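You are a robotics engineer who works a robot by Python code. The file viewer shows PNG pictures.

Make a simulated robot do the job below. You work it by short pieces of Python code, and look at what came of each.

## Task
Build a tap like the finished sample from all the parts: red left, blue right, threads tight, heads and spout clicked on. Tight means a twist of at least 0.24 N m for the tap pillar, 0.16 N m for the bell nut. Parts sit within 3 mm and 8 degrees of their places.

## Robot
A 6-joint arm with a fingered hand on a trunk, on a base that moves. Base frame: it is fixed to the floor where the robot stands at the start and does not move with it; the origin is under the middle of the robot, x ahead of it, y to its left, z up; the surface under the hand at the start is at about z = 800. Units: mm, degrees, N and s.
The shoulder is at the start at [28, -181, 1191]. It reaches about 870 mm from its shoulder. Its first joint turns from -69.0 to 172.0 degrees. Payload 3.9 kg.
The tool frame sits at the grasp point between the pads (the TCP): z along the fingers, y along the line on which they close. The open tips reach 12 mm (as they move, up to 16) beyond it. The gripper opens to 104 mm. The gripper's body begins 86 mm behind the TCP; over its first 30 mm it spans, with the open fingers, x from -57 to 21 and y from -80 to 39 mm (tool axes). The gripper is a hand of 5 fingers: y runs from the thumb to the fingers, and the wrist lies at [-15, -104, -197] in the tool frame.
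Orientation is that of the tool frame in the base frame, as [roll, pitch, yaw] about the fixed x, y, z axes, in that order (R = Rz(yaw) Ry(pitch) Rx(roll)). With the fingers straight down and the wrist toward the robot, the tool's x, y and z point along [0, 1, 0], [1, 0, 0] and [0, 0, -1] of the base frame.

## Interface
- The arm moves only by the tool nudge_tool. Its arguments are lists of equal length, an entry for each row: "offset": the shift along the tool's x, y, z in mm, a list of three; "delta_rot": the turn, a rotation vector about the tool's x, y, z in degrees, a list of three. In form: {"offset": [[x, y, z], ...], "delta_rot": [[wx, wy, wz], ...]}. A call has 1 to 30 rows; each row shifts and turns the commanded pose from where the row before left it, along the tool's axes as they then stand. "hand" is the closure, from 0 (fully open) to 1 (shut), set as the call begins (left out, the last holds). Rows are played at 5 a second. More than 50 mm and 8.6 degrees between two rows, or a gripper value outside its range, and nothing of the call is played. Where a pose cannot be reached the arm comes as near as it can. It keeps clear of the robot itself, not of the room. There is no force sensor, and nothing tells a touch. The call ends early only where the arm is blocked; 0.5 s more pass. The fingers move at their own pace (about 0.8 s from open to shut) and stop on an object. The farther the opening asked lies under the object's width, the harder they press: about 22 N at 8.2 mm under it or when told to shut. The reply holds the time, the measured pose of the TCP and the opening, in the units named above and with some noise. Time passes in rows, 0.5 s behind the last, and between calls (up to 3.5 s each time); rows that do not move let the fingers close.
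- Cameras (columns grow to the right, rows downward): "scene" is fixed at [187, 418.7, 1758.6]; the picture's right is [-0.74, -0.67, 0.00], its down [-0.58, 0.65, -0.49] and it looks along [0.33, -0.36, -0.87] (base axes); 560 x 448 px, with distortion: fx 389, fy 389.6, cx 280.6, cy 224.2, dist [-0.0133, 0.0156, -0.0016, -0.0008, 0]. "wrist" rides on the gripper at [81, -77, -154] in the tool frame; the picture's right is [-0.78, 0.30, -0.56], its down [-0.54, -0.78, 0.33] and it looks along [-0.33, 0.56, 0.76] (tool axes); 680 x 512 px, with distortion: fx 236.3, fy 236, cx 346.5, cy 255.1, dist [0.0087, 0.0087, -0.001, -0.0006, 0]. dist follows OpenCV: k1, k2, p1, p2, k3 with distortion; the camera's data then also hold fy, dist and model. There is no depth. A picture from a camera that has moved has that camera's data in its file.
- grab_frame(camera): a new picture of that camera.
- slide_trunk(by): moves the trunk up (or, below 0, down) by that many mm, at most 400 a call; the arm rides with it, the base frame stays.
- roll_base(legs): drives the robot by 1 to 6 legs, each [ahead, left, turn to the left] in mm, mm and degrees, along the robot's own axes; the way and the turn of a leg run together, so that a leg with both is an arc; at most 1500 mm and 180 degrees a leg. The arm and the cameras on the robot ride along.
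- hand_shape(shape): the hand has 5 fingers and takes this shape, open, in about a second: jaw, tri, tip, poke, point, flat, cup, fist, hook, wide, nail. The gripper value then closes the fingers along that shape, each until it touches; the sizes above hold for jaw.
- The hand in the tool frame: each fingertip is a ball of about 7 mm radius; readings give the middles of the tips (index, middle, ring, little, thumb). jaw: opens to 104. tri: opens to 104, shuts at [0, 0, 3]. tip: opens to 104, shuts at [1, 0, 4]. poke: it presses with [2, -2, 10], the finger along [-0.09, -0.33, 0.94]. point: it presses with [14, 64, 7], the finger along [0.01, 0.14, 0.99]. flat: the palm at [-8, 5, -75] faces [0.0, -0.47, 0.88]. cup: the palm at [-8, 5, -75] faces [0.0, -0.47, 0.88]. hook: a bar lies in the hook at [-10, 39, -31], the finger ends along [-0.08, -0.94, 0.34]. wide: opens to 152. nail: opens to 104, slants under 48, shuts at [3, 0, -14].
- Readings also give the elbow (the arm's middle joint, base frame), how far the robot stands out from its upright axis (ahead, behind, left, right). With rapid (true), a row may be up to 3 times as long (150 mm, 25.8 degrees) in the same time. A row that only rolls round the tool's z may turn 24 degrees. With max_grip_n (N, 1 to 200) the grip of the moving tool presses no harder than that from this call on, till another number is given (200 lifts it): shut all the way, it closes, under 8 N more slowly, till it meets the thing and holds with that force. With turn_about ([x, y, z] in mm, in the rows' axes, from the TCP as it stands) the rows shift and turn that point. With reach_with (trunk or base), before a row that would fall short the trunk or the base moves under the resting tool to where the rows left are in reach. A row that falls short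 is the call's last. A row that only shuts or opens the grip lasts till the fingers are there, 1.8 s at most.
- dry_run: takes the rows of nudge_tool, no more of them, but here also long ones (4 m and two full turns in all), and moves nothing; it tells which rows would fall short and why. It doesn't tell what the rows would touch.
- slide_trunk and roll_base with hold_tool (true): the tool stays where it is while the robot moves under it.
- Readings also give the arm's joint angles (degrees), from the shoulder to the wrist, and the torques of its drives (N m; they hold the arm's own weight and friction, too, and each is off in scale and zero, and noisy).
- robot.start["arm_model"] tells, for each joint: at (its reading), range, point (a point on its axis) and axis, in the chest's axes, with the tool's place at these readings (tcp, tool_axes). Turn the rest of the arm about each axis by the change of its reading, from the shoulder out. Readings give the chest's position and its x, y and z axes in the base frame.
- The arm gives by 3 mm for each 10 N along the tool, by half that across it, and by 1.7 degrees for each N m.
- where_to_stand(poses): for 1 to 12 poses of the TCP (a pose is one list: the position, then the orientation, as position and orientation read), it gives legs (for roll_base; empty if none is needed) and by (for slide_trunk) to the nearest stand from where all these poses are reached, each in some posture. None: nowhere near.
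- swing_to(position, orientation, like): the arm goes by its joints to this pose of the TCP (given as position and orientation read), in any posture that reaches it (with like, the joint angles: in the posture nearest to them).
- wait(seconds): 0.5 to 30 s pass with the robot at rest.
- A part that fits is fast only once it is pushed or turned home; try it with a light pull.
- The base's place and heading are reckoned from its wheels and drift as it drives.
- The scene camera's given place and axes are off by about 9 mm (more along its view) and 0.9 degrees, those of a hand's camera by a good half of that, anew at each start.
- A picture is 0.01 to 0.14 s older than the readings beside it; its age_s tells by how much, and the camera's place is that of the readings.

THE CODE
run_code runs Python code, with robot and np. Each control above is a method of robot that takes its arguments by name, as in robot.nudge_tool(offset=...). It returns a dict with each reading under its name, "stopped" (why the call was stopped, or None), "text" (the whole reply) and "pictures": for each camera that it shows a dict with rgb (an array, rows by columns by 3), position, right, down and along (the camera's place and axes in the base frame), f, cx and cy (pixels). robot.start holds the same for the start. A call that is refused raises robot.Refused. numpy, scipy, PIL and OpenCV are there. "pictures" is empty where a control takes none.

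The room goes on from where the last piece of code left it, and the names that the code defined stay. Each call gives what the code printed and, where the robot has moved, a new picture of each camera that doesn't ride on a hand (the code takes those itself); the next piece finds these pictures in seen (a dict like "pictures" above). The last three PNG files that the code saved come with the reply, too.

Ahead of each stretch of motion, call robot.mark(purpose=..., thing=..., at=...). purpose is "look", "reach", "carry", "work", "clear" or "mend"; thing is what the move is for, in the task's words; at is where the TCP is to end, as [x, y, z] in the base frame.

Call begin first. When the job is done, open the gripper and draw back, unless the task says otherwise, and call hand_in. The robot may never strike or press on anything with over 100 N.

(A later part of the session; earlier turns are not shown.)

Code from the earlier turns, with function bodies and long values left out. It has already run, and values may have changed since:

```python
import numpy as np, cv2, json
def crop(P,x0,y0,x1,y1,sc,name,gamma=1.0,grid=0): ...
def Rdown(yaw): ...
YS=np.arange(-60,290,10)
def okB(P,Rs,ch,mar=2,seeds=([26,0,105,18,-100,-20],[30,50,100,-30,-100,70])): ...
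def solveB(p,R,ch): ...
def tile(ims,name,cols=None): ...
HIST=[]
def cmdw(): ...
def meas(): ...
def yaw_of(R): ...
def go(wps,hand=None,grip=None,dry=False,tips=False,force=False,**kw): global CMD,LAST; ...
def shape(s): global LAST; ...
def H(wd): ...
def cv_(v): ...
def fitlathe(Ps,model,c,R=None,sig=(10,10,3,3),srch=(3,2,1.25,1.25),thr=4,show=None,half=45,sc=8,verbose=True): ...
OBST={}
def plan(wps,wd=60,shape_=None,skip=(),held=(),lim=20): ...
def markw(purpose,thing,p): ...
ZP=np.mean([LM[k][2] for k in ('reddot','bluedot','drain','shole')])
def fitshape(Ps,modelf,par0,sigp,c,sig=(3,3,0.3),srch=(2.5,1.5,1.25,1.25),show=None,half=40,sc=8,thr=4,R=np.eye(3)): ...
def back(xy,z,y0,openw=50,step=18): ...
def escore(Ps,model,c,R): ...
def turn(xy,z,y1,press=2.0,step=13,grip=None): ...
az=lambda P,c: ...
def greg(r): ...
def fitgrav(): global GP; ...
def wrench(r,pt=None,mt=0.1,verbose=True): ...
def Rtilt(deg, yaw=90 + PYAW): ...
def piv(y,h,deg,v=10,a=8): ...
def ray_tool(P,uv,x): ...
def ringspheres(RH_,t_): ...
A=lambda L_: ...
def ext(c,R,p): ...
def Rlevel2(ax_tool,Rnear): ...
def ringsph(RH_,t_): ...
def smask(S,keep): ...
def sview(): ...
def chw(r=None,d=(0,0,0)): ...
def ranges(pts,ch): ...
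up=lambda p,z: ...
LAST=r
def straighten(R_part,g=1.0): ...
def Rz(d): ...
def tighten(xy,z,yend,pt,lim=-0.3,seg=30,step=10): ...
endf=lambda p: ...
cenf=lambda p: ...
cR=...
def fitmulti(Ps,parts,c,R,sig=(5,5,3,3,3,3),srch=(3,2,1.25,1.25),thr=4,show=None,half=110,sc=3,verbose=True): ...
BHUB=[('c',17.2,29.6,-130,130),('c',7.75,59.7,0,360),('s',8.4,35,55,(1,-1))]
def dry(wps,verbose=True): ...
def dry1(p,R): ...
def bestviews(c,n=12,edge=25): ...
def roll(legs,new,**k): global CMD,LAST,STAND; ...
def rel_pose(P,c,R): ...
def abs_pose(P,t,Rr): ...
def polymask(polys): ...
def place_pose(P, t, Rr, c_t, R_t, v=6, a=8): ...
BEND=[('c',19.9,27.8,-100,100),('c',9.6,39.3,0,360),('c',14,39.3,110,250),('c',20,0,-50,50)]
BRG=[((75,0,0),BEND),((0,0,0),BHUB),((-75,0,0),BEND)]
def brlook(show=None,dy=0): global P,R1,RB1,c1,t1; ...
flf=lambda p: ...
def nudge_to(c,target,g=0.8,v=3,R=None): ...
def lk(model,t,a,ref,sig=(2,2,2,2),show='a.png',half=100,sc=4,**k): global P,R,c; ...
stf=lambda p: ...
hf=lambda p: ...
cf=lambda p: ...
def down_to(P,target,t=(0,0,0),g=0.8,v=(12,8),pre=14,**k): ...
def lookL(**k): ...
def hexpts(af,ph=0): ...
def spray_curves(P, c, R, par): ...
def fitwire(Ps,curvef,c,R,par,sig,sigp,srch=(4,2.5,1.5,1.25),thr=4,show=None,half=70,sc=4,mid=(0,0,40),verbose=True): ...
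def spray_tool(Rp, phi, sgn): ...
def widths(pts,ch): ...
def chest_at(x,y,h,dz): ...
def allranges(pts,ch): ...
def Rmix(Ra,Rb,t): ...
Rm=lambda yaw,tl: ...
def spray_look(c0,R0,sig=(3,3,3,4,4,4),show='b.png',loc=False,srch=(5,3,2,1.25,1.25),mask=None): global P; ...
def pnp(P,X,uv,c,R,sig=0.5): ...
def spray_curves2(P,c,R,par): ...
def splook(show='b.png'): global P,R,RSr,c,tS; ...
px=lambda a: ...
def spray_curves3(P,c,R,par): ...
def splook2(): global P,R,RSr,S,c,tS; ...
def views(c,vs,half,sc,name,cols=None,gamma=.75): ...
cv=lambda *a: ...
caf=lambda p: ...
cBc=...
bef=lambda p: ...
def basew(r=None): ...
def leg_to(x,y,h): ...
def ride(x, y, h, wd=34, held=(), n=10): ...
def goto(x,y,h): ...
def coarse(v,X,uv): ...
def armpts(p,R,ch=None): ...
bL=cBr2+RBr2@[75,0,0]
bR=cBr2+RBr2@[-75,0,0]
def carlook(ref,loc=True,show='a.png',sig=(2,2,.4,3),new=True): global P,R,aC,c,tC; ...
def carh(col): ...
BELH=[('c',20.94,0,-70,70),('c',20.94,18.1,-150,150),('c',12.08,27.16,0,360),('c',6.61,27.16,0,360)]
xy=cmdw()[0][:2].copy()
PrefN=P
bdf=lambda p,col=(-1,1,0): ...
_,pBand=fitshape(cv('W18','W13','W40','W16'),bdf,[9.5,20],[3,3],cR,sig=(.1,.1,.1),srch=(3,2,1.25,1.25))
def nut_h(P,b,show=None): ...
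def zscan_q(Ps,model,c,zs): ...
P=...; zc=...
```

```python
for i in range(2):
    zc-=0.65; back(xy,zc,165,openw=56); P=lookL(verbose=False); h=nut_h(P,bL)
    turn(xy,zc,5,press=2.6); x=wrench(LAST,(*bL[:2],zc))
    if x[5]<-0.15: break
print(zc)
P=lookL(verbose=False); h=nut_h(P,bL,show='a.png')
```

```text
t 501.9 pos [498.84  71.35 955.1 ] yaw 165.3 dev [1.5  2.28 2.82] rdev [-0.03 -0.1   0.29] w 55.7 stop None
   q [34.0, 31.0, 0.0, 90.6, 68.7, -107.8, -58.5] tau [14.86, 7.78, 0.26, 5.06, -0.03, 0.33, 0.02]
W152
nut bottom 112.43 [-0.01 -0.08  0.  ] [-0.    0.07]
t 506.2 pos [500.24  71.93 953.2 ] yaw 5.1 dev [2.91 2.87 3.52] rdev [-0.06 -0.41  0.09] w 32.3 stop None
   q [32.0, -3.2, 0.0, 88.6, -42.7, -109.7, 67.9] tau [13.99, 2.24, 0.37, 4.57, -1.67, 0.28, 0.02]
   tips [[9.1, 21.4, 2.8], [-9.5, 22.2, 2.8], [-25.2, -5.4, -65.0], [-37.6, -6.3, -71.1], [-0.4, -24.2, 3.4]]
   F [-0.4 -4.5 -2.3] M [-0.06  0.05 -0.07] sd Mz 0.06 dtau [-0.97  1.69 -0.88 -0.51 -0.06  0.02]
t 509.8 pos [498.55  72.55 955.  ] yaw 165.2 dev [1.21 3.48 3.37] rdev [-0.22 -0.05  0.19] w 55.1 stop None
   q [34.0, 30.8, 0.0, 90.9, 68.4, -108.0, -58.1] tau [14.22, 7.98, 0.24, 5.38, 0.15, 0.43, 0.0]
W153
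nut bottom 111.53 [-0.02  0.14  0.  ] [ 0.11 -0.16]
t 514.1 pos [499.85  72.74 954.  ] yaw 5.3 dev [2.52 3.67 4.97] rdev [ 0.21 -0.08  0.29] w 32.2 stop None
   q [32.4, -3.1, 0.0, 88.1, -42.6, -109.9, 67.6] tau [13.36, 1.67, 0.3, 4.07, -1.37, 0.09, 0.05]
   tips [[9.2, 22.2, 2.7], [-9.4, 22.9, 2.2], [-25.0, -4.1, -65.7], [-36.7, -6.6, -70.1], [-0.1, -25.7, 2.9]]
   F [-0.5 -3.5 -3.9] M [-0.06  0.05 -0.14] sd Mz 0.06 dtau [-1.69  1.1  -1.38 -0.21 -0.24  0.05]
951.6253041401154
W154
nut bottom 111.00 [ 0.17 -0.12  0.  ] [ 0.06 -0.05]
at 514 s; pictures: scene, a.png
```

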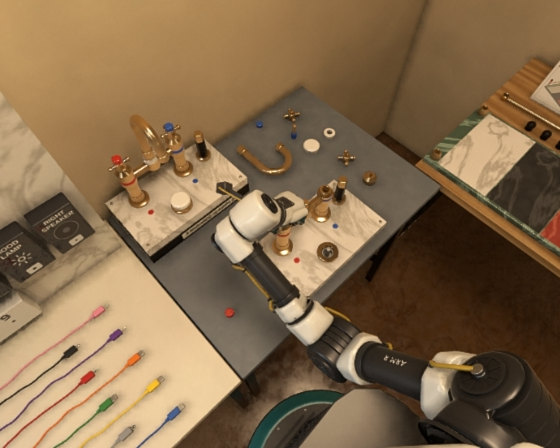

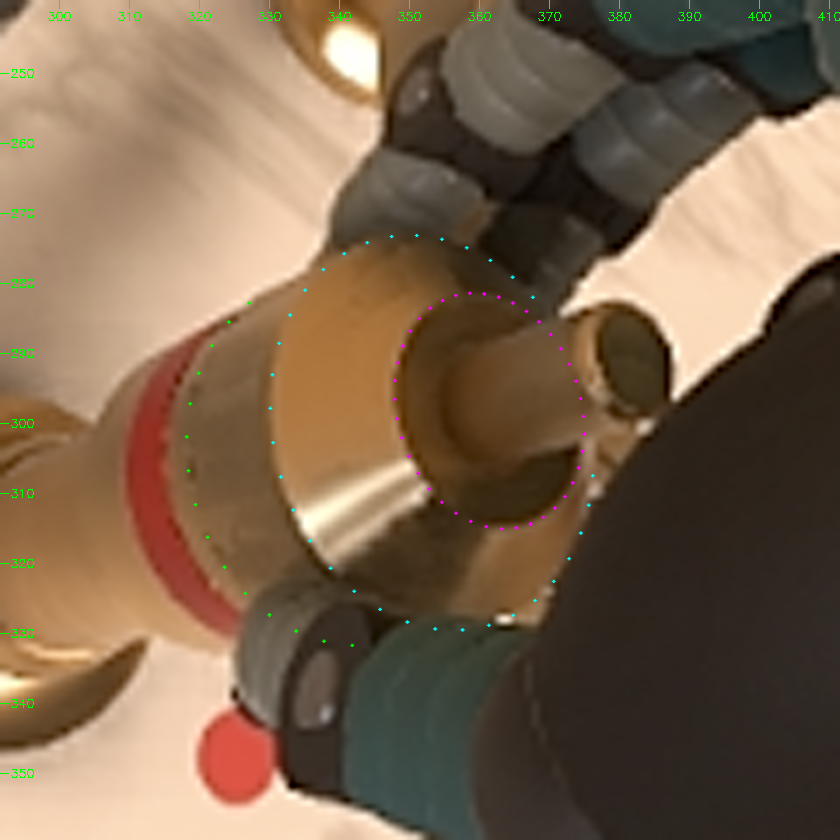

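```python
zc-=0.6; back(xy,zc,165,openw=56); P=lookL(verbose=False); h=nut_h(P,bL)
turn(xy,zc,125,press=2.6); x=wrench(LAST,(*bL[:2],zc))
if x[5]>-0.28:
    ok=tighten(xy,zc-2.6,5,(*bL[:2],zc),lim=-0.28,seg=40,step=13); print(ok)
```

```text
t 517.8 pos [499.02  69.74 953.7 ] yaw 165.2 dev [1.69 0.68 2.67] rdev [ 0.1  -0.03  0.19] w 55.6 stop None
   q [34.2, 30.9, 0.0, 90.1, 68.5, -107.9, -58.6] tau [15.32, 7.05, 0.26, 5.1, 0.03, 0.44, -0.07]
W155
nut bottom 110.95 [0.08 0.21 0.  ] [ 0.07 -0.19]
t 520.3 pos [499.23  70.64 951.3 ] yaw 125.4 dev [1.9  1.57 2.87] rdev [ 0.09 -0.3   0.39] w 30.9 stop None
   q [21.0, 32.8, 0.0, 107.9, 52.2, -89.6, -19.7] tau [11.17, 6.92, 0.28, 4.19, -0.52, 0.65, 0.15]
   tips [[10.4, 23.0, 3.4], [-7.8, 23.2, 3.7], [-25.5, -6.3, -65.4], [-35.8, -7.8, -70.2], [-5.3, -22.8, 2.2]]
   F [ 0.7  0.5 -3.1] M [-0.03 -0.01 -0.24] sd Mz 0.06 dtau [-1.36 -0.82 -0.86 -0.11 -0.09  0.15]
t 521.9 pos [498.18  64.55 950.  ] yaw 84.5 dev [ 0.84 -4.52  1.57] rdev [-0.62 -0.24 -0.51] w 25.2 stop None
   q [18.1, 18.4, 0.0, 114.1, 13.3, -93.1, 10.8] tau [10.79, -3.19, 0.33, 7.48, 3.6, 0.87, 0.58]
   tips [[7.3, 24.0, 3.7], [-9.7, 14.6, 1.2], [-24.7, -4.7, -65.1], [-37.2, -5.2, -69.6], [-10.2, -16.0, 0.6]]
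   F [-2.  20.  -0.6] M [ 0.03 -0.02  0.04] sd Mz 0.06 dtau [-1.27 -8.2   1.94  4.37  0.1   0.58]
t 523.1 pos [495.16  62.48 950.  ] yaw 44.5 dev [-2.18 -6.59  1.57] rdev [-0.49  0.07 -0.51] w 15.8 stop None
   q [23.1, 2.5, 0.0, 105.5, -23.9, -98.4, 34.9] tau [16.46, -8.34, 0.33, 6.28, 2.91, 1.54, 0.42]
   tips [[10.6, 20.4, 4.1], [-9.3, 10.2, 2.6], [-24.7, -4.7, -65.1], [-37.2, -5.2, -69.6], [-14.7, -5.4, -3.1]]
   F [ 5.7 20.4  1.8] M [-0.04  0.06  0.06] sd Mz 0.06 dtau [  3.32 -10.15   0.72   3.9    0.88   0.42]
t 524.4 pos [493.77  64.19 951.4 ] yaw 4.6 dev [-3.56 -4.88  2.97] rdev [-0.58 -0.25 -0.41] w 7.8 stop None
   q [31.6, -3.0, 0.0, 88.6, -43.5, -109.7, 68.0] tau [17.26, -10.09, 0.28, 5.16, 2.92, 1.95, 0.15]
   tips [[9.1, 15.8, 5.2], [-9.1, 10.0, 3.0], [-24.7, -4.7, -65.1], [-37.2, -5.2, -69.6], [-14.2, 5.0, -5.5]]
   F [12.1 19.2 -2.3] M [ 0.04 -0.04  0.13] sd Mz 0.06 dtau [  2.35 -10.62  -0.29   4.09   1.61   0.15]
False
at 524 s; pictures: scene
```

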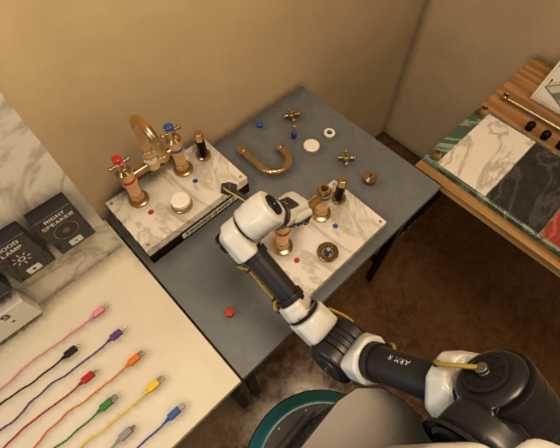

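```python
go([(None,3),((*xy,zc),14,30,8.4)]+[((*xy,zc),y,30,19) for y in (30,46,62)],hand=H(58),tips=True); x=wrench(LAST,(*bL[:2],zc))
P=lookL(); h=nut_h(P,bL,show='a.png')
```

```text
t 528.4 pos [498.54  72.25 953.2 ] yaw 62.0 dev [1.21 3.18 2.17] rdev [ 0.05  0.09 -0.01] w 57.3 stop None
   q [20.9, 7.9, 0.0, 110.6, -8.7, -96.8, 23.7] tau [12.11, 2.91, 0.26, 5.45, -0.9, 0.81, -0.07]
   tips [[8.2, 34.6, 4.5], [-9.5, 36.3, 3.4], [-24.9, -7.6, -55.8], [-35.5, -8.3, -61.9], [0.3, -36.8, 3.1]]
   F [ 0.4 -0.5 -0.6] M [-0.02 -0.03  0.07] sd Mz 0.06 dtau [-0.54 -0.06 -0.13 -0.02  0.09 -0.07]
W156
loc W156 [-0.18 -1.6  -0.58 -0.02  0.01  0.12]  rms 0.17 inl 243/260 ['reddot', 'smp_red', 'smp_blue', 'eF', 'eR', 'eN', 'eL', 'sFL', 'sNR', 'sNL', 'smp_sNR', 'esN', 'esR']
nut bottom 110.89 [-0.77  0.78 -0.  ] [-0.1  -0.04]
at 528 s; pictures: scene, a.png
```

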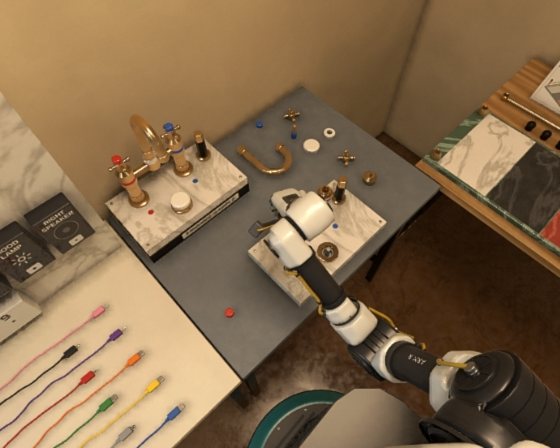

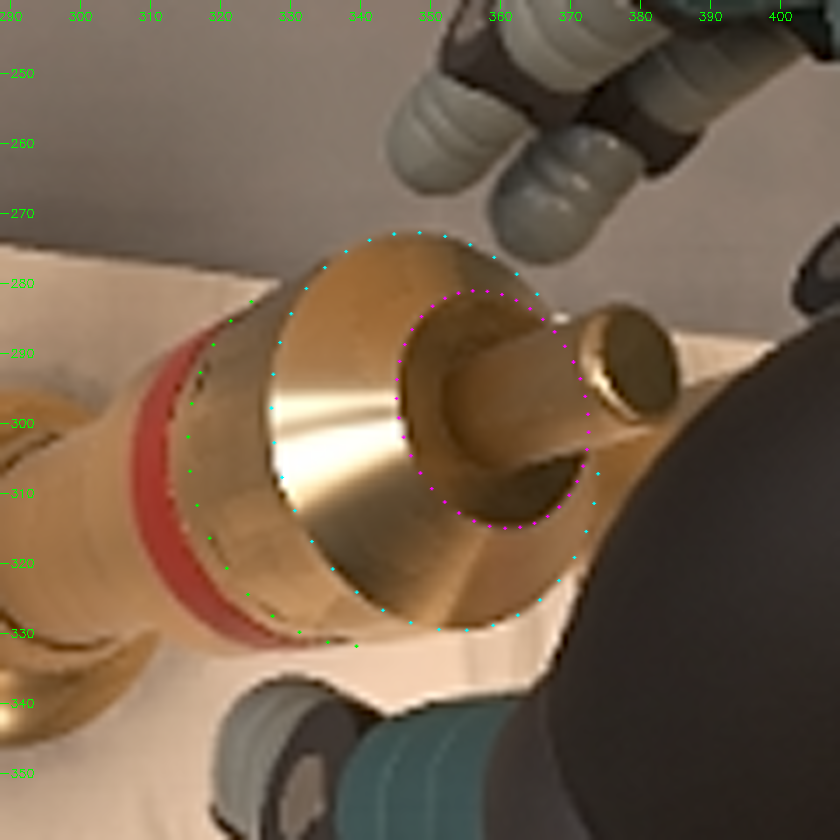

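```python
go([(None,1),((*xy,zc-1.5),62,30,8.4)],hand=1,tips=True); x0=wrench(LAST,(*bL[:2],zc))
go([((*xy,zc-1.5),a,30,9) for a in (54,46,38)],tips=True); x=wrench(LAST,(*bL[:2],zc))
P=lookL(verbose=False); h=nut_h(P,bL,show='a.png')
```

```text
t 530.5 pos [497.83  70.65 952.5 ] yaw 62.0 dev [0.5  1.59 2.97] rdev [ 0.14  0.04 -0.01] w 30.0 stop None
   q [20.8, 8.0, 0.0, 110.5, -8.5, -96.7, 23.8] tau [12.36, 3.78, 0.38, 4.95, -0.82, 0.55, -0.03]
   tips [[8.5, 22.2, 3.2], [-9.1, 21.3, 4.3], [-24.9, -5.9, -63.2], [-36.0, -6.5, -67.3], [-0.8, -26.3, 3.0]]
   F [ 0.2 -0.8 -1.6] M [0.05 0.03 0.02] sd Mz 0.06 dtau [-0.28  0.79 -0.64  0.06 -0.17 -0.03]
t 531.6 pos [500.14  71.23 952.  ] yaw 38.4 dev [2.8  2.17 2.47] rdev [-0.08 -0.06  0.39] w 27.1 stop None
   q [24.7, 0.6, 0.0, 102.9, -28.0, -99.7, 39.9] tau [13.0, 1.16, 0.3, 5.37, -1.44, 0.35, 0.24]
   tips [[11.3, 21.0, 3.7], [-9.6, 21.7, 4.1], [-25.8, -4.7, -66.3], [-37.2, -5.7, -71.9], [-8.3, -25.2, 1.6]]
   F [-0.7 -0.4 -0.3] M [-0.06  0.   -0.37] sd Mz 0.06 dtau [-0.47 -0.28 -0.17 -0.41 -0.27  0.24]
W157
nut bottom 110.50 [ 0.64  0.71 -0.  ] [0.02 0.01]
at 532 s; pictures: scene, a.png
```

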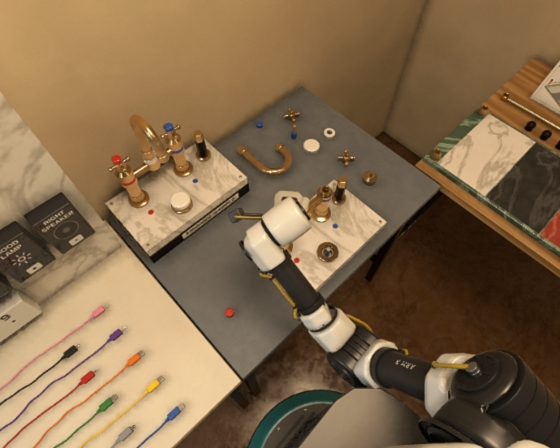

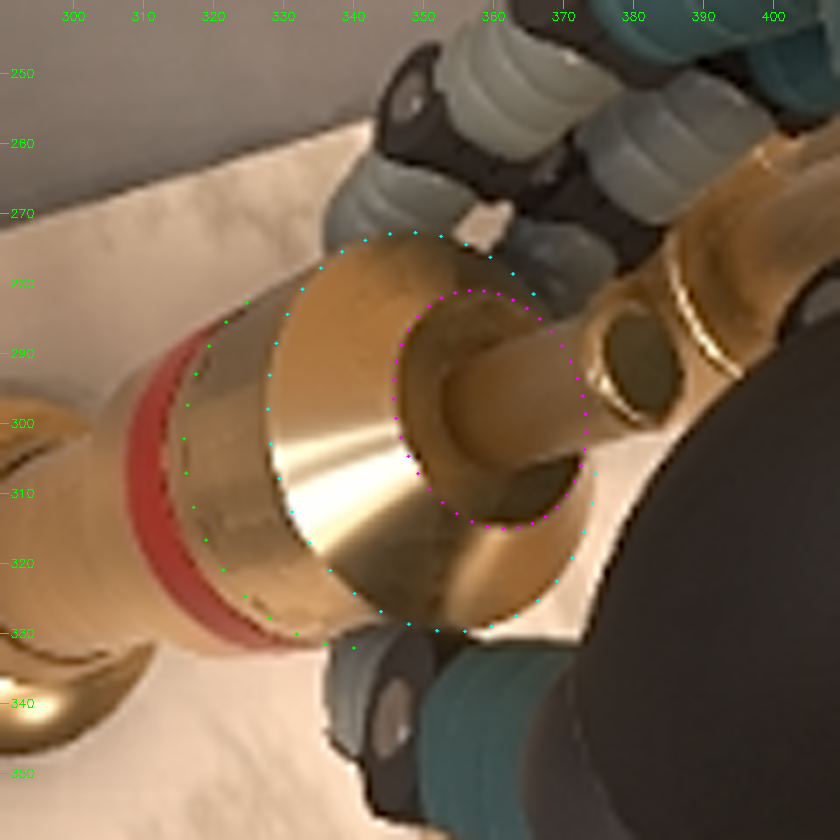

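```python
for i,(cm,me,r) in enumerate(HIST):
    if 385<r['time']<470 if 'time' in r else False:
        Rr=cm[1]; print(i,round(r['time'],1),cm[0].round(1),me[0].round(1),'yaw %.0f'%yaw_of(Rr),'z',Rr[:,2].round(2),'w',r['width'],r['shape'],r['robot x, y, heading'])
print(HIST[-1][2].keys())
print(cBc,bR,{k:v for k,v in OBST.items()})
```

```text
dict_keys(['stopped', 'text', 'time_s', 'position', 'orientation', 'width', 'shape', 'fingertips', 'joint angles', 'joint torques', 'elbow', "joints allow a turn about the tool's z of", 'trunk travel left (down, up)', 'robot x, y, heading', 'stands out', 'chest position', 'chest axes'])
[ 751.55 -256.43  801.6 ] [489.81 -77.08 912.59] {'table': ('b', array([607., -32.]), (292, 392), 799, 0, np.float64(-0.06335545184739416)), 'plate': ('b', array([449.01, -18.84]), (100, 170), 831, 0, np.float64(-0.06606274335076161)), 'sample': ('b', array([820., 156.]), (100, 170), 869, 0, np.float64(-0.06335545184739416)), 'wall': ('b', array([1408., -192.]), (500, 1500), 3000, 0, np.float64(-0.06335545184739416)), 'smp_tap': ('b', array([872., 173.]), (30, 110), 1060, 0, np.float64(-0.06335545184739416)), 'smp_spout': ('b', array([825., 175.]), (65, 14), 1130, 0, np.float64(-0.06335545184739416)), 'smp_spray': ('c', array([856.,  24.]), 22, 975), 'smp_plug': ('c', array([766., 180.]), 29, 895), 'plug': ('c', array([ 682.18, -263.12]), 25, 812), 'bell1': ('c', array([ 467.67, -284.96]), 21, 828), 'head1': ('c', array([ 566.26, -294.46]), 32, 832), 'head2': ('c', array([ 808.74, -307.54]), 32, 832), 'redcap': ('c', array([480.63, 291.65]), 11, 813), 'bluecap': ('c', array([ 868.27, -214.46]), 11, 813), 'ring': ('c', array([ 672.01, -339.84]), 18, 808), 'bluestem': ('c', array([ 751.55, -256.43]), 8.8, 856), 'rosL': ('c', array([500.18,  72.98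]), 28, 843), 'pilL': ('c', array([500.18,  72.98]), 18, 929), 'rosR': ('c', array([490.28, -76.69]), 28, 843.5), 'pilR': ('c', array([490.28, -76.69]), 18, 929), 'brR': ('c', array([500.18,  72.98]), 20, np.float64(952.7842582640061)), 'brB': ('c', array([490.28, -76.69]), 20, np.float64(952.7842582640061)), 'brC': ('c', array([495.23,  -1.86]), 9, np.float64(972.7842582640061)), 'brH': ('c', array([495.23,  -1.86]), 17.5, np.float64(942.7842582640061)), 'brT': ('b', array([495.23,  -1.86]), (11, 75), np.float64(938.7842582640061), np.float64(914.7842582640061), np.float64(-0.06335545184739416)), 'flange': ('c', array([400.44,   4.42]), 28.6, np.float64(838.7842582640061)), 'strpost': ('c', array([400.44,   4.42]), 5.5, np.float64(857.7842582640061)), 'holder': ('c', array([ 485.49, -149.13]), 22, np.float64(843.4842582640061)), 'wtable': ('b', array([640., 780.]), (300, 400), 835, 0, 0), 'spray': ('c', array([ 485.49, -149.13]), 13.6, np.float64(927.4842582640061)), 'sp0': ('c', array([845., -98.]), 14, 828), 'sp1': ('c', array([810., -97.]), 14, 828), 'sp2': ('c', array([775., -96.]), 14, 828), 'sp3': ('c', array([740., -96.]), 14, 828), 'sp4': ('c', array([ 710., -103.]), 14, 828), 'sp5': ('c', array([ 688., -125.]), 14, 828), 'sp6': ('c', array([ 685., -150.]), 14, 828), 'sp7': ('c', array([ 700., -175.]), 14, 828), 'sp8': ('c', array([ 730., -185.]), 14, 828), 'sp9': ('c', array([ 755., -188.]), 14, 828), 'stemL': ('c', array([500.07,  72.57]), 6, np.float64(986.7842582640061))}
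at 532 s; pictures: none, as the robot has not moved
```

```python
for i,(cm,me,r) in enumerate(HIST):
    if 375<r['time_s']<465:
        Rr=cm[1]; print(i,round(r['time_s'],1),cm[0].round(1),me[0].round(1),'yaw %.0f'%yaw_of(Rr),'z',Rr[:,2].round(2),'w',r['width'],r['shape'],r['robot x, y, heading'])
print(basew())
```

```text
146 377.0 [ 489.3 -152.8  909.2] [ 489.8 -151.8  910.7] yaw 64 z [ 0. -0. -1.] w 52.7 tri [-1.6, 507.3, 0.4]
147 381.9 [603.5 302.1 849.5] [606.8 303.3 850.1] yaw -177 z [ 0.67  0.04 -0.74] w 52.8 tri [-1.6, 507.3, 0.4]
148 383.8 [614.  303.3 816.3] [616.7 303.2 818.7] yaw -177 z [ 0.67  0.04 -0.74] w 52.8 tri [-1.6, 507.3, 0.4]
149 385.3 [614.  303.9 814.9] [617.  305.2 818.7] yaw -177 z [ 0.67  0.04 -0.74] w 17.1 tri [-1.6, 507.3, 0.4]
150 386.9 [610.  299.9 850.9] [611.9 299.7 853.3] yaw -177 z [ 0.67  0.04 -0.74] w 13.6 tri [-1.6, 507.3, 0.4]
151 390.3 [598. 245. 985.] [601.4 245.3 988.1] yaw 155 z [-0.16  0.07 -0.98] w 13.1 tri [-1.6, 507.3, 0.4]
152 396.3 [ 481.3 -156.4  928.3] [ 482.9 -157.1  934.8] yaw 78 z [ 0.15  0.38 -0.91] w 13.0 tri [16.5, 336.6, 0.2]
153 397.3 [ 483.8 -157.   922.6] [ 484.4 -157.7  928.3] yaw 78 z [ 0.14  0.36 -0.92] w 12.3 tri [16.5, 336.6, 0.2]
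154 398.6 [ 485.9 -156.9  911.6] [ 487.2 -156.7  923.4] yaw 78 z [ 0.14  0.36 -0.92] w 13.0 tri [16.5, 336.6, 0.2]
155 399.5 [ 484.7 -159.5  920.3] [ 486.1 -158.   926.4] yaw 77 z [ 0.1   0.38 -0.92] w 12.6 tri [16.5, 336.6, 0.2]
156 400.7 [ 484.3 -158.9  922.3] [ 484.8 -159.   927.4] yaw 80 z [ 0.12  0.3  -0.95] w 12.7 tri [16.5, 336.6, 0.2]
157 402.0 [ 484.3 -159.3  912.3] [ 484.5 -157.5  917.5] yaw 80 z [ 0.12  0.3  -0.95] w 13.4 tri [16.5, 336.6, 0.2]
158 403.9 [ 484.3 -159.6  894.3] [ 485.  -157.4  899.6] yaw 80 z [ 0.12  0.3  -0.95] w 13.3 tri [16.5, 336.6, 0.2]
159 404.3 [ 484.3 -159.6  891.3] [ 486.  -158.9  896.7] yaw 80 z [ 0.12  0.3  -0.95] w 13.3 tri [16.5, 336.6, 0.2]
160 406.8 [ 490.3 -163.6  969.3] [ 491.3 -164.2  971.8] yaw 66 z [ 0.14  0.31 -0.94] w 29.4 tip [16.5, 336.6, 0.2]
161 412.2 [ 863.1 -162.3  881.8] [ 862.9 -159.5  882.8] yaw 42 z [ 0.31  0.28 -0.91] w 31.5 tip [97.7, 128.6, 24.7]
162 413.7 [ 865.7 -165.   845.9] [ 864.5 -164.   849. ] yaw 42 z [ 0.31  0.28 -0.91] w 31.5 tip [97.7, 128.6, 24.7]
163 415.3 [ 867.  -164.3  844.2] [ 867.4 -163.9  845.5] yaw 42 z [ 0.31  0.28 -0.91] w 7.5 tip [97.7, 128.6, 24.7]
164 416.7 [ 857.  -162.3  894.2] [ 857.7 -160.5  898.1] yaw 42 z [ 0.31  0.28 -0.91] w 7.1 tip [97.7, 128.6, 24.7]
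165 418.8 [ 770.  -90. 1030.] [ 770.6  -87.4 1033.3] yaw 85 z [ 0.04  0.42 -0.91] w 7.2 tip [97.7, 128.6, 24.7]
166 424.8 [ 495.7   69.  1001.7] [ 497.5   71.5 1004.2] yaw 66 z [ 0.21  0.38 -0.9 ] w 7.2 tip [11.9, 395.0, 0.2]
167 426.1 [495.4  68.7 989.7] [497.   71.3 992.1] yaw 66 z [ 0.21  0.38 -0.9 ] w 7.2 tip [11.9, 395.0, 0.2]
168 427.3 [495.4  68.7 975.7] [497.7  72.5 978.8] yaw 66 z [ 0.21  0.38 -0.9 ] w 7.3 tip [11.9, 395.0, 0.2]
169 428.2 [494.9  68.4 967.7] [496.1  72.1 976.4] yaw 66 z [ 0.21  0.38 -0.9 ] w 7.9 tip [11.9, 395.0, 0.2]
170 428.8 [494.9  68.4 972.7] [496.2  71.9 978.2] yaw 66 z [ 0.21  0.38 -0.9 ] w 7.6 tip [12.0, 395.0, 0.2]
171 431.0 [ 490.9   62.4 1015.7] [ 493.    65.2 1018.3] yaw 58 z [ 0.16  0.26 -0.95] w 58.2 tri [11.9, 395.1, 0.2]
172 434.4 [ 389.  -288.1  852. ] [ 392.7 -284.9  852.6] yaw 35 z [ 0.  0. -1.] w 56.6 tri [11.9, 395.0, 0.2]
173 435.9 [ 386.9 -291.2  814. ] [ 393.  -289.3  816.9] yaw 35 z [ 0.  0. -1.] w 56.6 tri [11.9, 395.0, 0.2]
174 437.5 [ 385.4 -290.6  811.1] [ 388.2 -288.4  812.1] yaw 35 z [ 0.  0. -1.] w 34.3 tri [11.9, 395.0, 0.2]
175 439.0 [ 391.4 -276.6  863.1] [ 394.2 -273.9  863.6] yaw 35 z [ 0.  0. -1.] w 33.1 tri [11.9, 395.0, 0.2]
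176 443.6 [498.8  70.7 999.6] [ 501.5   74.2 1003.4] yaw 155 z [ 0.    0.02 -1.  ] w 30.8 tri [11.9, 395.0, 0.2]
177 444.6 [497.6  69.7 985.6] [500.5  72.4 989.7] yaw 155 z [ 0.    0.02 -1.  ] w 30.8 tri [11.9, 395.0, 0.2]
178 446.5 [497.3  69.1 970.6] [500.8  71.9 971.7] yaw 155 z [ 0.    0.02 -1.  ] w 30.8 tri [11.9, 395.0, 0.2]
179 447.9 [497.3  69.1 955.6] [498.6  73.1 958.4] yaw 155 z [ 0.    0.02 -1.  ] w 30.8 tri [11.9, 395.1, 0.2]
180 450.9 [497.3  69.1 952.6] [498.3  72.  957.7] yaw 5 z [ 0.  0. -1.] w 30.7 tri [11.9, 395.0, 0.2]
181 454.5 [497.3  69.1 955.2] [499.   73.3 957. ] yaw 165 z [ 0.  0. -1.] w 55.3 tri [11.9, 395.0, 0.2]
182 458.4 [497.3  69.1 952.6] [497.6  71.4 955.9] yaw 5 z [ 0.  0. -1.] w 30.8 tri [11.9, 395.1, 0.2]
183 462.3 [497.3  69.1 954.8] [498.8  73.7 958.1] yaw 165 z [ 0.  0. -1.] w 55.6 tri [11.9, 395.0, 0.2]
(np.float64(7.527427722608813), np.float64(384.86338159473314), np.float64(-0.3137385929270164))
at 532 s; pictures: none, as the robot has not moved
```

```python
print(YS)
bC=(bL+bR)/2
pts={'cart':(751.5,-256.4,845),'bell1':(467.7,-285,812),'R950':up(bR,950),'R1030':up(bR,1030),'L990':up(bL,990),'L1040':up(bL,1040),'C950':up(bC,950),'plug':(682,-263,812),'DR':(400.4,4.4,860),'ring':(672,-340,812),'h1':(566,-294,820),'h2':(809,-308,820),'bcap':(868,-215,812),'sp':(780,-96,815)}
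for st in [(5,375,0),(60,330,10),(80,280,15),(90,230,20),(95,180,25),(95,130,25),(60,200,10),(60,200,25),(40,260,10),(100,250,0),(110,180,0),(110,180,10)]:
    print(st,allranges(pts,chest_at(*st,70)))
```

```text
[-60 -50 -40 -30 -20 -10   0  10  20  30  40  50  60  70  80  90 100 110 120 130 140 150 160 170 180 190 200 210 220 230 240 250 260 270 280]
(5, 375, 0) cart -, bell1 -, R950 -50..170, R1030 -10..170, L990 -10..170, L1040 0..170, C950 -30..180, plug -, DR -30..200, ring -, h1 -, h2 -, bcap -, sp -
(60, 330, 10) cart -, bell1 -30..100, R950 0..60|140..200, R1030 30..30|170..190, L990 20..190, L1040 40..190, C950 10..200, plug -, DR -10..220, ring -, h1 30..60, h2 -, bcap -, sp -
(80, 280, 15) cart -, bell1 -60..140, R950 20..50|180..220, R1030 200..220, L990 60..210, L1040 40..40|60..100|170..210, C950 20..90|170..210, plug -, DR -10..-10|40..230, ring -, h1 -20..100, h2 -, bcap -, sp -
(90, 230, 20) cart -, bell1 -60..70|130..180|270..280, R950 30..50|200..230, R1030 230..240, L990 80..130|160..210, L1040 80..80|180..210, C950 20..90|180..230, plug 20..100, DR 80..240, ring 50..60, h1 -40..130, h2 -, bcap -, sp 60..90
(95, 180, 25) cart 20..100, bell1 -60..40|150..260, R950 30..60|220..250, R1030 250..250, L990 100..110|140..220, L1040 190..220, C950 50..100|190..230, plug -10..120, DR 100..240, ring 10..100, h1 -60..160, h2 -, bcap -, sp 40..120
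(95, 130, 25) cart 20..120, bell1 -50..60|160..270, R950 30..90|210..240, R1030 230..240, L990 110..210, L1040 150..210, C950 90..220, plug -10..140, DR 130..230, ring -10..120, h1 -60..120|140..190|270..280, h2 -, bcap -, sp 40..130
(60, 200, 10) cart -, bell1 -60..170, R950 10..200, R1030 40..90|150..200, L990 120..180, L1040 110..170, C950 80..190, plug -, DR 100..210, ring -, h1 -20..130, h2 -, bcap -, sp -
(60, 200, 25) cart -, bell1 -60..60|140..190|280..280, R950 30..50|210..240, R1030 230..240, L990 80..140|160..220, L1040 80..90|180..220, C950 30..90|190..230, plug 20..100, DR 80..240, ring 50..60, h1 -40..140, h2 -, bcap -, sp -
(40, 260, 10) cart -, bell1 -40..130, R950 10..200, R1030 40..70|150..190, L990 90..190, L1040 70..180, C950 0..190, plug -, DR 60..210, ring -, h1 10..90, h2 -, bcap -, sp -
(100, 250, 0) cart -, bell1 -60..150, R950 0..0|30..190, R1030 20..180, L990 120..170, L1040 110..160, C950 80..180, plug -, DR 100..200, ring -, h1 -10..110, h2 -, bcap -, sp -
(110, 180, 0) cart -, bell1 -60..200|270..280, R950 80..180, R1030 80..180, L990 -, L1040 -, C950 120..170, plug 30..100, DR 130..190, ring -, h1 -30..140, h2 -, bcap -, sp -
(110, 180, 10) cart 50..80, bell1 -50..230, R950 50..210, R1030 40..70|180..210, L990 120..120|140..180, L1040 110..120|140..170, C950 100..200, plug 10..110, DR 120..210, ring 20..90, h1 -50..150, h2 -, bcap -, sp 70..100
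at 532 s; pictures: none, as the robot has not moved
```

```python
def ranges2(p,Rf,ch):
    ok,_=okB(np.array([p]*len(YS),float),np.array([Rf(y) for y in YS]),ch); d=np.diff(np.r_[0,ok.astype(int),0])
    return '|'.join('%d..%d'%(YS[a],YS[b-1]) for a,b in zip(np.where(d==1)[0],np.where(d==-1)[0])) or '-'
pts={'bell1':(467.7,-285,812),'R950':up(bR,950),'R1000':up(bR,1000),'R1030':up(bR,1030),'L990':up(bL,990),'L1040':up(bL,1040),'C950':up(bC,950),'C990':up(bC,990),'plug':(682,-263,812),'DR':(400.4,4.4,860),'ring':(672,-340,812),'h1':(566,-294,820),'h2':(809,-308,820),'bcap':(868,-215,812),'sp':(780,-96,815)}
for st in [(110,180,10),(110,180,7),(100,180,10),(115,165,8),(120,150,8),(120,150,12),(100,200,10),(90,180,10),(130,150,5)]:
    ch=chest_at(*st,70)
    print(st,allranges(pts,ch))
    print('      cartT',ranges2((751.5,-256.4,845),lambda y:Rtilt(25,y),ch),'RT975',ranges2(up(bR,975),lambda y:Rtilt(25,y),ch),'RT1005',ranges2(up(bR,1005),lambda y:Rtilt(25,y),ch),'h2T',ranges2((809,-308,820),lambda y:Rtilt(25,y),ch),'bcapT',ranges2((868,-215,812),lambda y:Rtilt(25,y),ch),'leg',np.hypot(st[0]-379,st[1]-345)-294)
```

```text
(110, 180, 10) bell1 -50..230, R950 50..210, R1000 40..90|170..210, R1030 40..70|180..210, L990 120..120|140..180, L1040 110..120|140..170, C950 100..200, C990 90..200, plug 10..110, DR 120..210, ring 20..90, h1 -50..150, h2 -, bcap -, sp 70..100
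      cartT 0..60 RT975 30..60|130..170 RT1005 30..50|140..170 h2T - bcapT - leg 21.57249563293692
(110, 180, 7) bell1 -60..230, R950 60..200, R1000 60..110|150..200, R1030 60..80|160..200, L990 150..170, L1040 -, C950 100..190, C990 90..190, plug 20..110, DR 120..200, ring 30..80, h1 -40..150, h2 -, bcap -, sp -
      cartT 10..60 RT975 40..70|120..170 RT1005 40..60|120..170 h2T - bcapT - leg 21.57249563293692
(100, 180, 10) bell1 -60..240, R950 40..210, R1000 40..100|160..200, R1030 40..80|170..200, L990 120..120|140..180, L1040 120..120|140..170, C950 100..200, C990 90..200, plug 20..110, DR 120..210, ring 30..80, h1 -40..150, h2 -, bcap -, sp -
      cartT 10..60 RT975 30..60|120..170 RT1005 30..50|130..170 h2T - bcapT - leg 30.13885913293393
(115, 165, 8) bell1 -50..220, R950 70..200, R1000 70..110|150..200, R1030 70..70|160..200, L990 150..160, L1040 -, C950 110..190, C990 100..190, plug 10..120, DR 130..200, ring 20..90, h1 -50..160, h2 -, bcap -, sp 70..100
      cartT 0..60 RT975 40..80|120..170 RT1005 40..60|130..170 h2T - bcapT - leg 25.52464693666434
(120, 150, 8) bell1 -40..220, R950 80..200, R1000 80..200, R1030 160..200, L990 -, L1040 -, C950 120..190, C990 100..100|120..190, plug 0..120, DR 140..200, ring 10..100, h1 -60..170, h2 -, bcap -, sp 60..110
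      cartT -10..70 RT975 50..90|120..170 RT1005 130..170 h2T - bcapT - leg 30.200555212356164
(120, 150, 12) bell1 -40..120|140..230, R950 70..210, R1000 70..70|180..210, R1030 60..60|180..210, L990 150..170, L1040 120..120|140..140, C950 110..200, C990 90..200, plug 0..130, DR 140..210, ring 10..110, h1 -60..180, h2 -, bcap -, sp 50..120
      cartT -10..80 RT975 40..70|130..180 RT1005 140..180 h2T - bcapT - leg 30.200555212356164
(100, 200, 10) bell1 -60..200|270..280, R950 10..110|150..210, R1000 30..80|170..210, R1030 40..70|180..210, L990 110..180, L1040 110..180, C950 90..200, C990 80..200, plug 20..100, DR 110..210, ring 50..70, h1 -40..140, h2 -, bcap -, sp -
      cartT 10..50 RT975 20..50|130..170 RT1005 10..40|140..170 h2T - bcapT - leg 20.42964236852731
(90, 180, 10) bell1 -60..230, R950 40..200, R1000 40..100|160..200, R1030 40..90|170..200, L990 130..180, L1040 120..170, C950 90..200, C990 90..190, plug 20..100, DR 120..210, ring 50..70, h1 -40..150, h2 -, bcap -, sp -
      cartT 20..50 RT975 30..70|120..170 RT1005 30..60|130..170 h2T - bcapT - leg 38.78521601777925
(130, 150, 5) bell1 -40..220, R950 90..200, R1000 80..190, R1030 80..80|130..190, L990 -, L1040 -, C950 130..180, C990 100..100|130..180, plug 0..120, DR 150..200, ring 10..100, h1 -60..170, h2 -, bcap -, sp 60..110
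      cartT -10..70 RT975 60..170 RT1005 80..80|120..170 h2T - bcapT - leg 22.268872954642802
at 532 s; pictures: none, as the robot has not moved
```

```python
for st in [(95,180,9),(100,185,7),(100,190,5),(105,175,5)]:
    ch=chest_at(*st,70); print(st,'leg',round(np.hypot(st[0]-379,st[1]-345)-294))
    for y in (200,180,160,140,120,100,80,60,40):
        q=solveB(up(bR,953),Rdown(y),ch); print('   ',y,None if q is None else q.round(0))
    print('      cartT',ranges2((751.5,-256.4,845),lambda y:Rtilt(25,y),ch),'RT975',ranges2(up(bR,975),lambda y:Rtilt(25,y),ch),'RT1005',ranges2(up(bR,1005),lambda y:Rtilt(25,y),ch), allranges(pts,ch))
```

```text
(95, 180, 9) leg 34
    200 [   8.   42.  105.   84. -107.  -77.]
    180 [ -1.  50. 112.  86. -86. -61.]
    160 [-12.  58. 119.  81. -66. -41.]
    140 [-21.  62. 125.  64. -52. -13.]
    120 [-24.  54. 129.  42. -56.  12.]
    100 [-20.  38. 132.  22. -71.  25.]
    80 [-14.  20. 131.   2. -83.  30.]
    60 [ -9.   7. 127. -17. -90.  37.]
    40 None
      cartT 10..50 RT975 30..70|120..170 RT1005 30..60|130..170 bell1 -60..240, R950 50..200, R1000 50..110|150..200, R1030 50..90|160..200, L990 140..170, L1040 120..160, C950 100..190, C990 90..190, plug 20..100, DR 120..210, ring 40..70, h1 -40..150, h2 -, bcap -, sp -
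(100, 185, 7) leg 28
    200 [  10.   39.  104.   81. -110.  -78.]
    180 [  2.  47. 111.  83. -91. -62.]
    160 [ -8.  54. 118.  79. -71. -42.]
    140 [-17.  57. 125.  64. -59. -17.]
    120 [-21.  50. 129.  43. -61.   7.]
    100 [-18.  35. 131.  23. -73.  20.]
    80 [-13.  18. 130.   2. -84.  27.]
    60 [ -8.   5. 126. -17. -90.  35.]
    40 None
      cartT 20..50 RT975 30..80|110..170 RT1005 30..60|120..170 bell1 -60..210, R950 50..200, R1000 50..120|140..200, R1030 50..100|160..200, L990 140..170, L1040 130..130, C950 100..190, C990 100..190, plug 30..100, DR 120..200, ring 50..70, h1 -40..140, h2 -, bcap -, sp -
(100, 190, 5) leg 25
    200 None
    180 [  5.  42. 109.  81. -96. -63.]
    160 [ -4.  49. 116.  77. -78. -44.]
    140 [-12.  51. 123.  64. -66. -21.]
    120 [-16.  45. 128.  44. -66.   1.]
    100 [-15.  31. 130.  23. -75.  15.]
    80 [-11.  16. 129.   2. -84.  23.]
    60 [ -6.   3. 125. -17. -89.  32.]
    40 None
      cartT 30..40 RT975 30..160 RT1005 30..70|120..160 bell1 -60..200|270..280, R950 60..190, R1000 60..190, R1030 60..120|140..190, L990 150..160, L1040 -, C950 100..190, C990 100..180, plug 30..100, DR 120..200, ring -, h1 -30..140, h2 -, bcap -, sp -
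(105, 175, 5) leg 28
    200 None
    180 [  4.  40. 111.  79. -96. -61.]
    160 [ -4.  46. 119.  74. -79. -42.]
    140 [-12.  47. 125.  60. -69. -20.]
    120 [-15.  40. 129.  41. -70.   0.]
    100 [-14.  25. 131.  20. -79.  12.]
    80 [-10.  10. 130.  -2. -85.  19.]
    60 None
    40 None
      cartT 20..50 RT975 40..160 RT1005 40..80|110..160 bell1 -60..240, R950 70..190, R1000 70..190, R1030 70..190, L990 160..160, L1040 -, C950 110..180, C990 100..180, plug 20..100, DR 130..200, ring 40..80, h1 -40..150, h2 -, bcap -, sp -
at 532 s; pictures: none, as the robot has not moved
```

```python
OBST['bellL']=('c',np.array(bL[:2]),21,ZP+137)
w=[((*xy,1005),38,14,8),((520,50,1035),Rtilt(20,30),20,8)]
Q=plan(w,wd=104,shape_='tip',skip=('bellL','brR','stemL','pilL'),lim=30)
markw('clear','bell nut',(520,50,1035))
shape('tip')
go(w,hand=H(32),grip=200,tips=True)
UST=(97,182,9)
ride(*UST)
```

```text
model q min [  25.    2.  104.  -28. -107.   36.] max [  30.   11.  113.  -11. -102.   58.] bad []
clear brC/curl 23@0, brH/tip 28@0, brT/tip 28@0
7 rows
tip 92.3 [[2.1, 54.2, 2.8], [-10.6, 7.6, -20.0], [-25.0, -6.8, -57.2], [-35.8, -8.0, -63.7], [-1.4, -55.6, 3.1]] None
t 534.5 pos [ 522.97   52.93 1037.4 ] yaw 30.1 dev [2.97 2.93 2.4 ] rdev [-0.11 -0.18  0.02] w 30.6 stop None
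   q [29.2, 9.5, 0.0, 112.5, -13.8, -104.5, 56.9] tau [13.19, 3.24, 0.32, 5.02, -0.87, 0.81, -0.04]
   tips [[-0.4, 22.7, 4.0], [-8.7, -4.8, -47.4], [-25.0, -7.3, -55.7], [-35.8, -8.0, -61.9], [0.1, -24.6, 4.2]]
ride end [ 662.  -60. 1037.] yaw 39 {'leg': 32} [76.8, -208.8, 9.41]
at 535 s; pictures: scene
```

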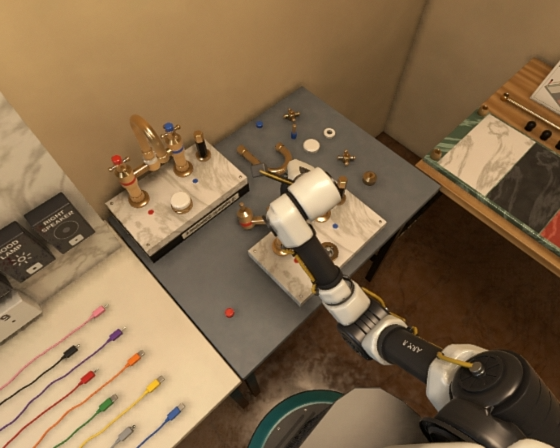

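```python
markw('reach','blue cartridge',(751.5,-256.4,845))
goto(*UST); P=lookL(stand=True,srch=(12,8,5,3,2,1.25),show='a.png'); print(basew())
```

```text
536.9 [103.1, 186.7, 9.4] None [ 661.35  -72.32 1038.  ] [ 658.86  -75.67 1035.61]
W158
loc W158 [-0.17  0.32  0.53  0.02  0.03 -0.01] [ -9.3  -11.47  -0.49] rms 0.18 inl 153/161 ['smp_blue', 'eF', 'eR', 'sFR', 'smp_sNR', 'smp_sFR', 'esN', 'esR']
(np.float64(95.41936915047842), np.float64(178.62982041211595), np.float64(8.908146684723533))
at 537 s; pictures: scene, a.png
```

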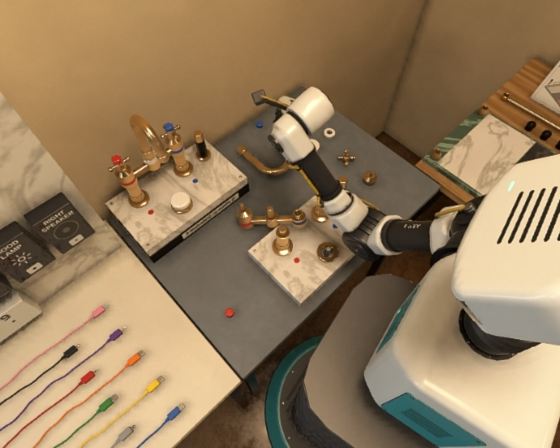

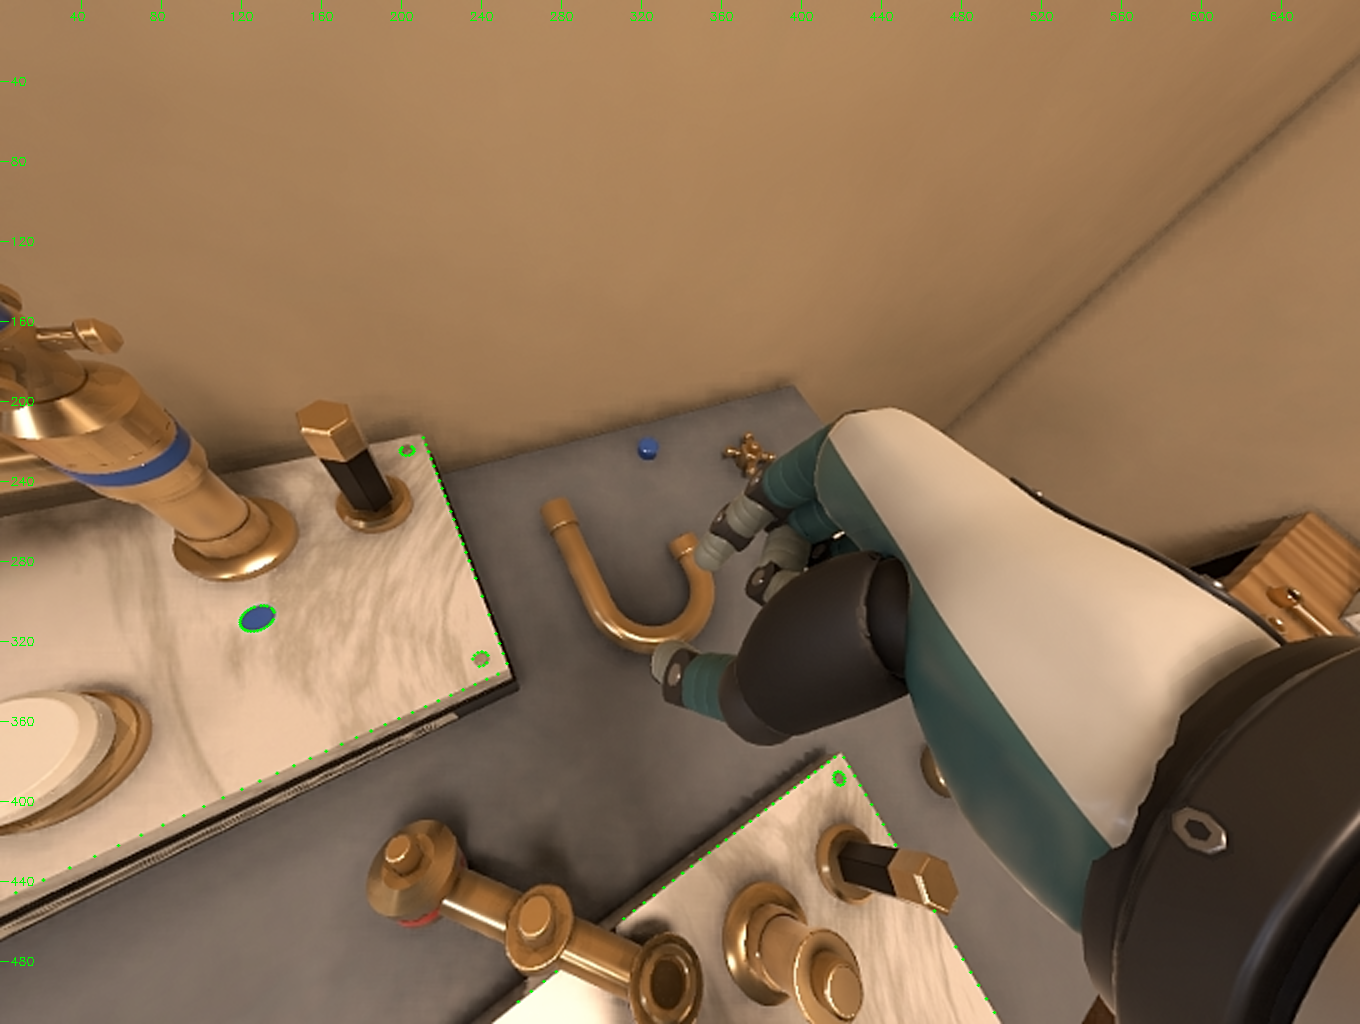

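```python
S=sview(); P=cv_('W158')
tile([crop(S,220,170,360,290,7,None,0.8,10),crop(P,160,370,500,512,3,None,0.8,20)],'a.png',1)
print(BRG,BEND,BHUB)
```

```text
[((75, 0, 0), [('c', 19.9, 27.8, -100, 100), ('c', 9.6, 39.3, 0, 360), ('c', 14, 39.3, 110, 250), ('c', 20, 0, -50, 50)]), ((0, 0, 0), [('c', 17.2, 29.6, -130, 130), ('c', 7.75, 59.7, 0, 360), ('s', 8.4, 35, 55, (1, -1))]), ((-75, 0, 0), [('c', 19.9, 27.8, -100, 100), ('c', 9.6, 39.3, 0, 360), ('c', 14, 39.3, 110, 250), ('c', 20, 0, -50, 50)])] [('c', 19.9, 27.8, -100, 100), ('c', 9.6, 39.3, 0, 360), ('c', 14, 39.3, 110, 250), ('c', 20, 0, -50, 50)] [('c', 17.2, 29.6, -130, 130), ('c', 7.75, 59.7, 0, 360), ('s', 8.4, 35, 55, (1, -1))]
at 537 s; pictures: a.png
```

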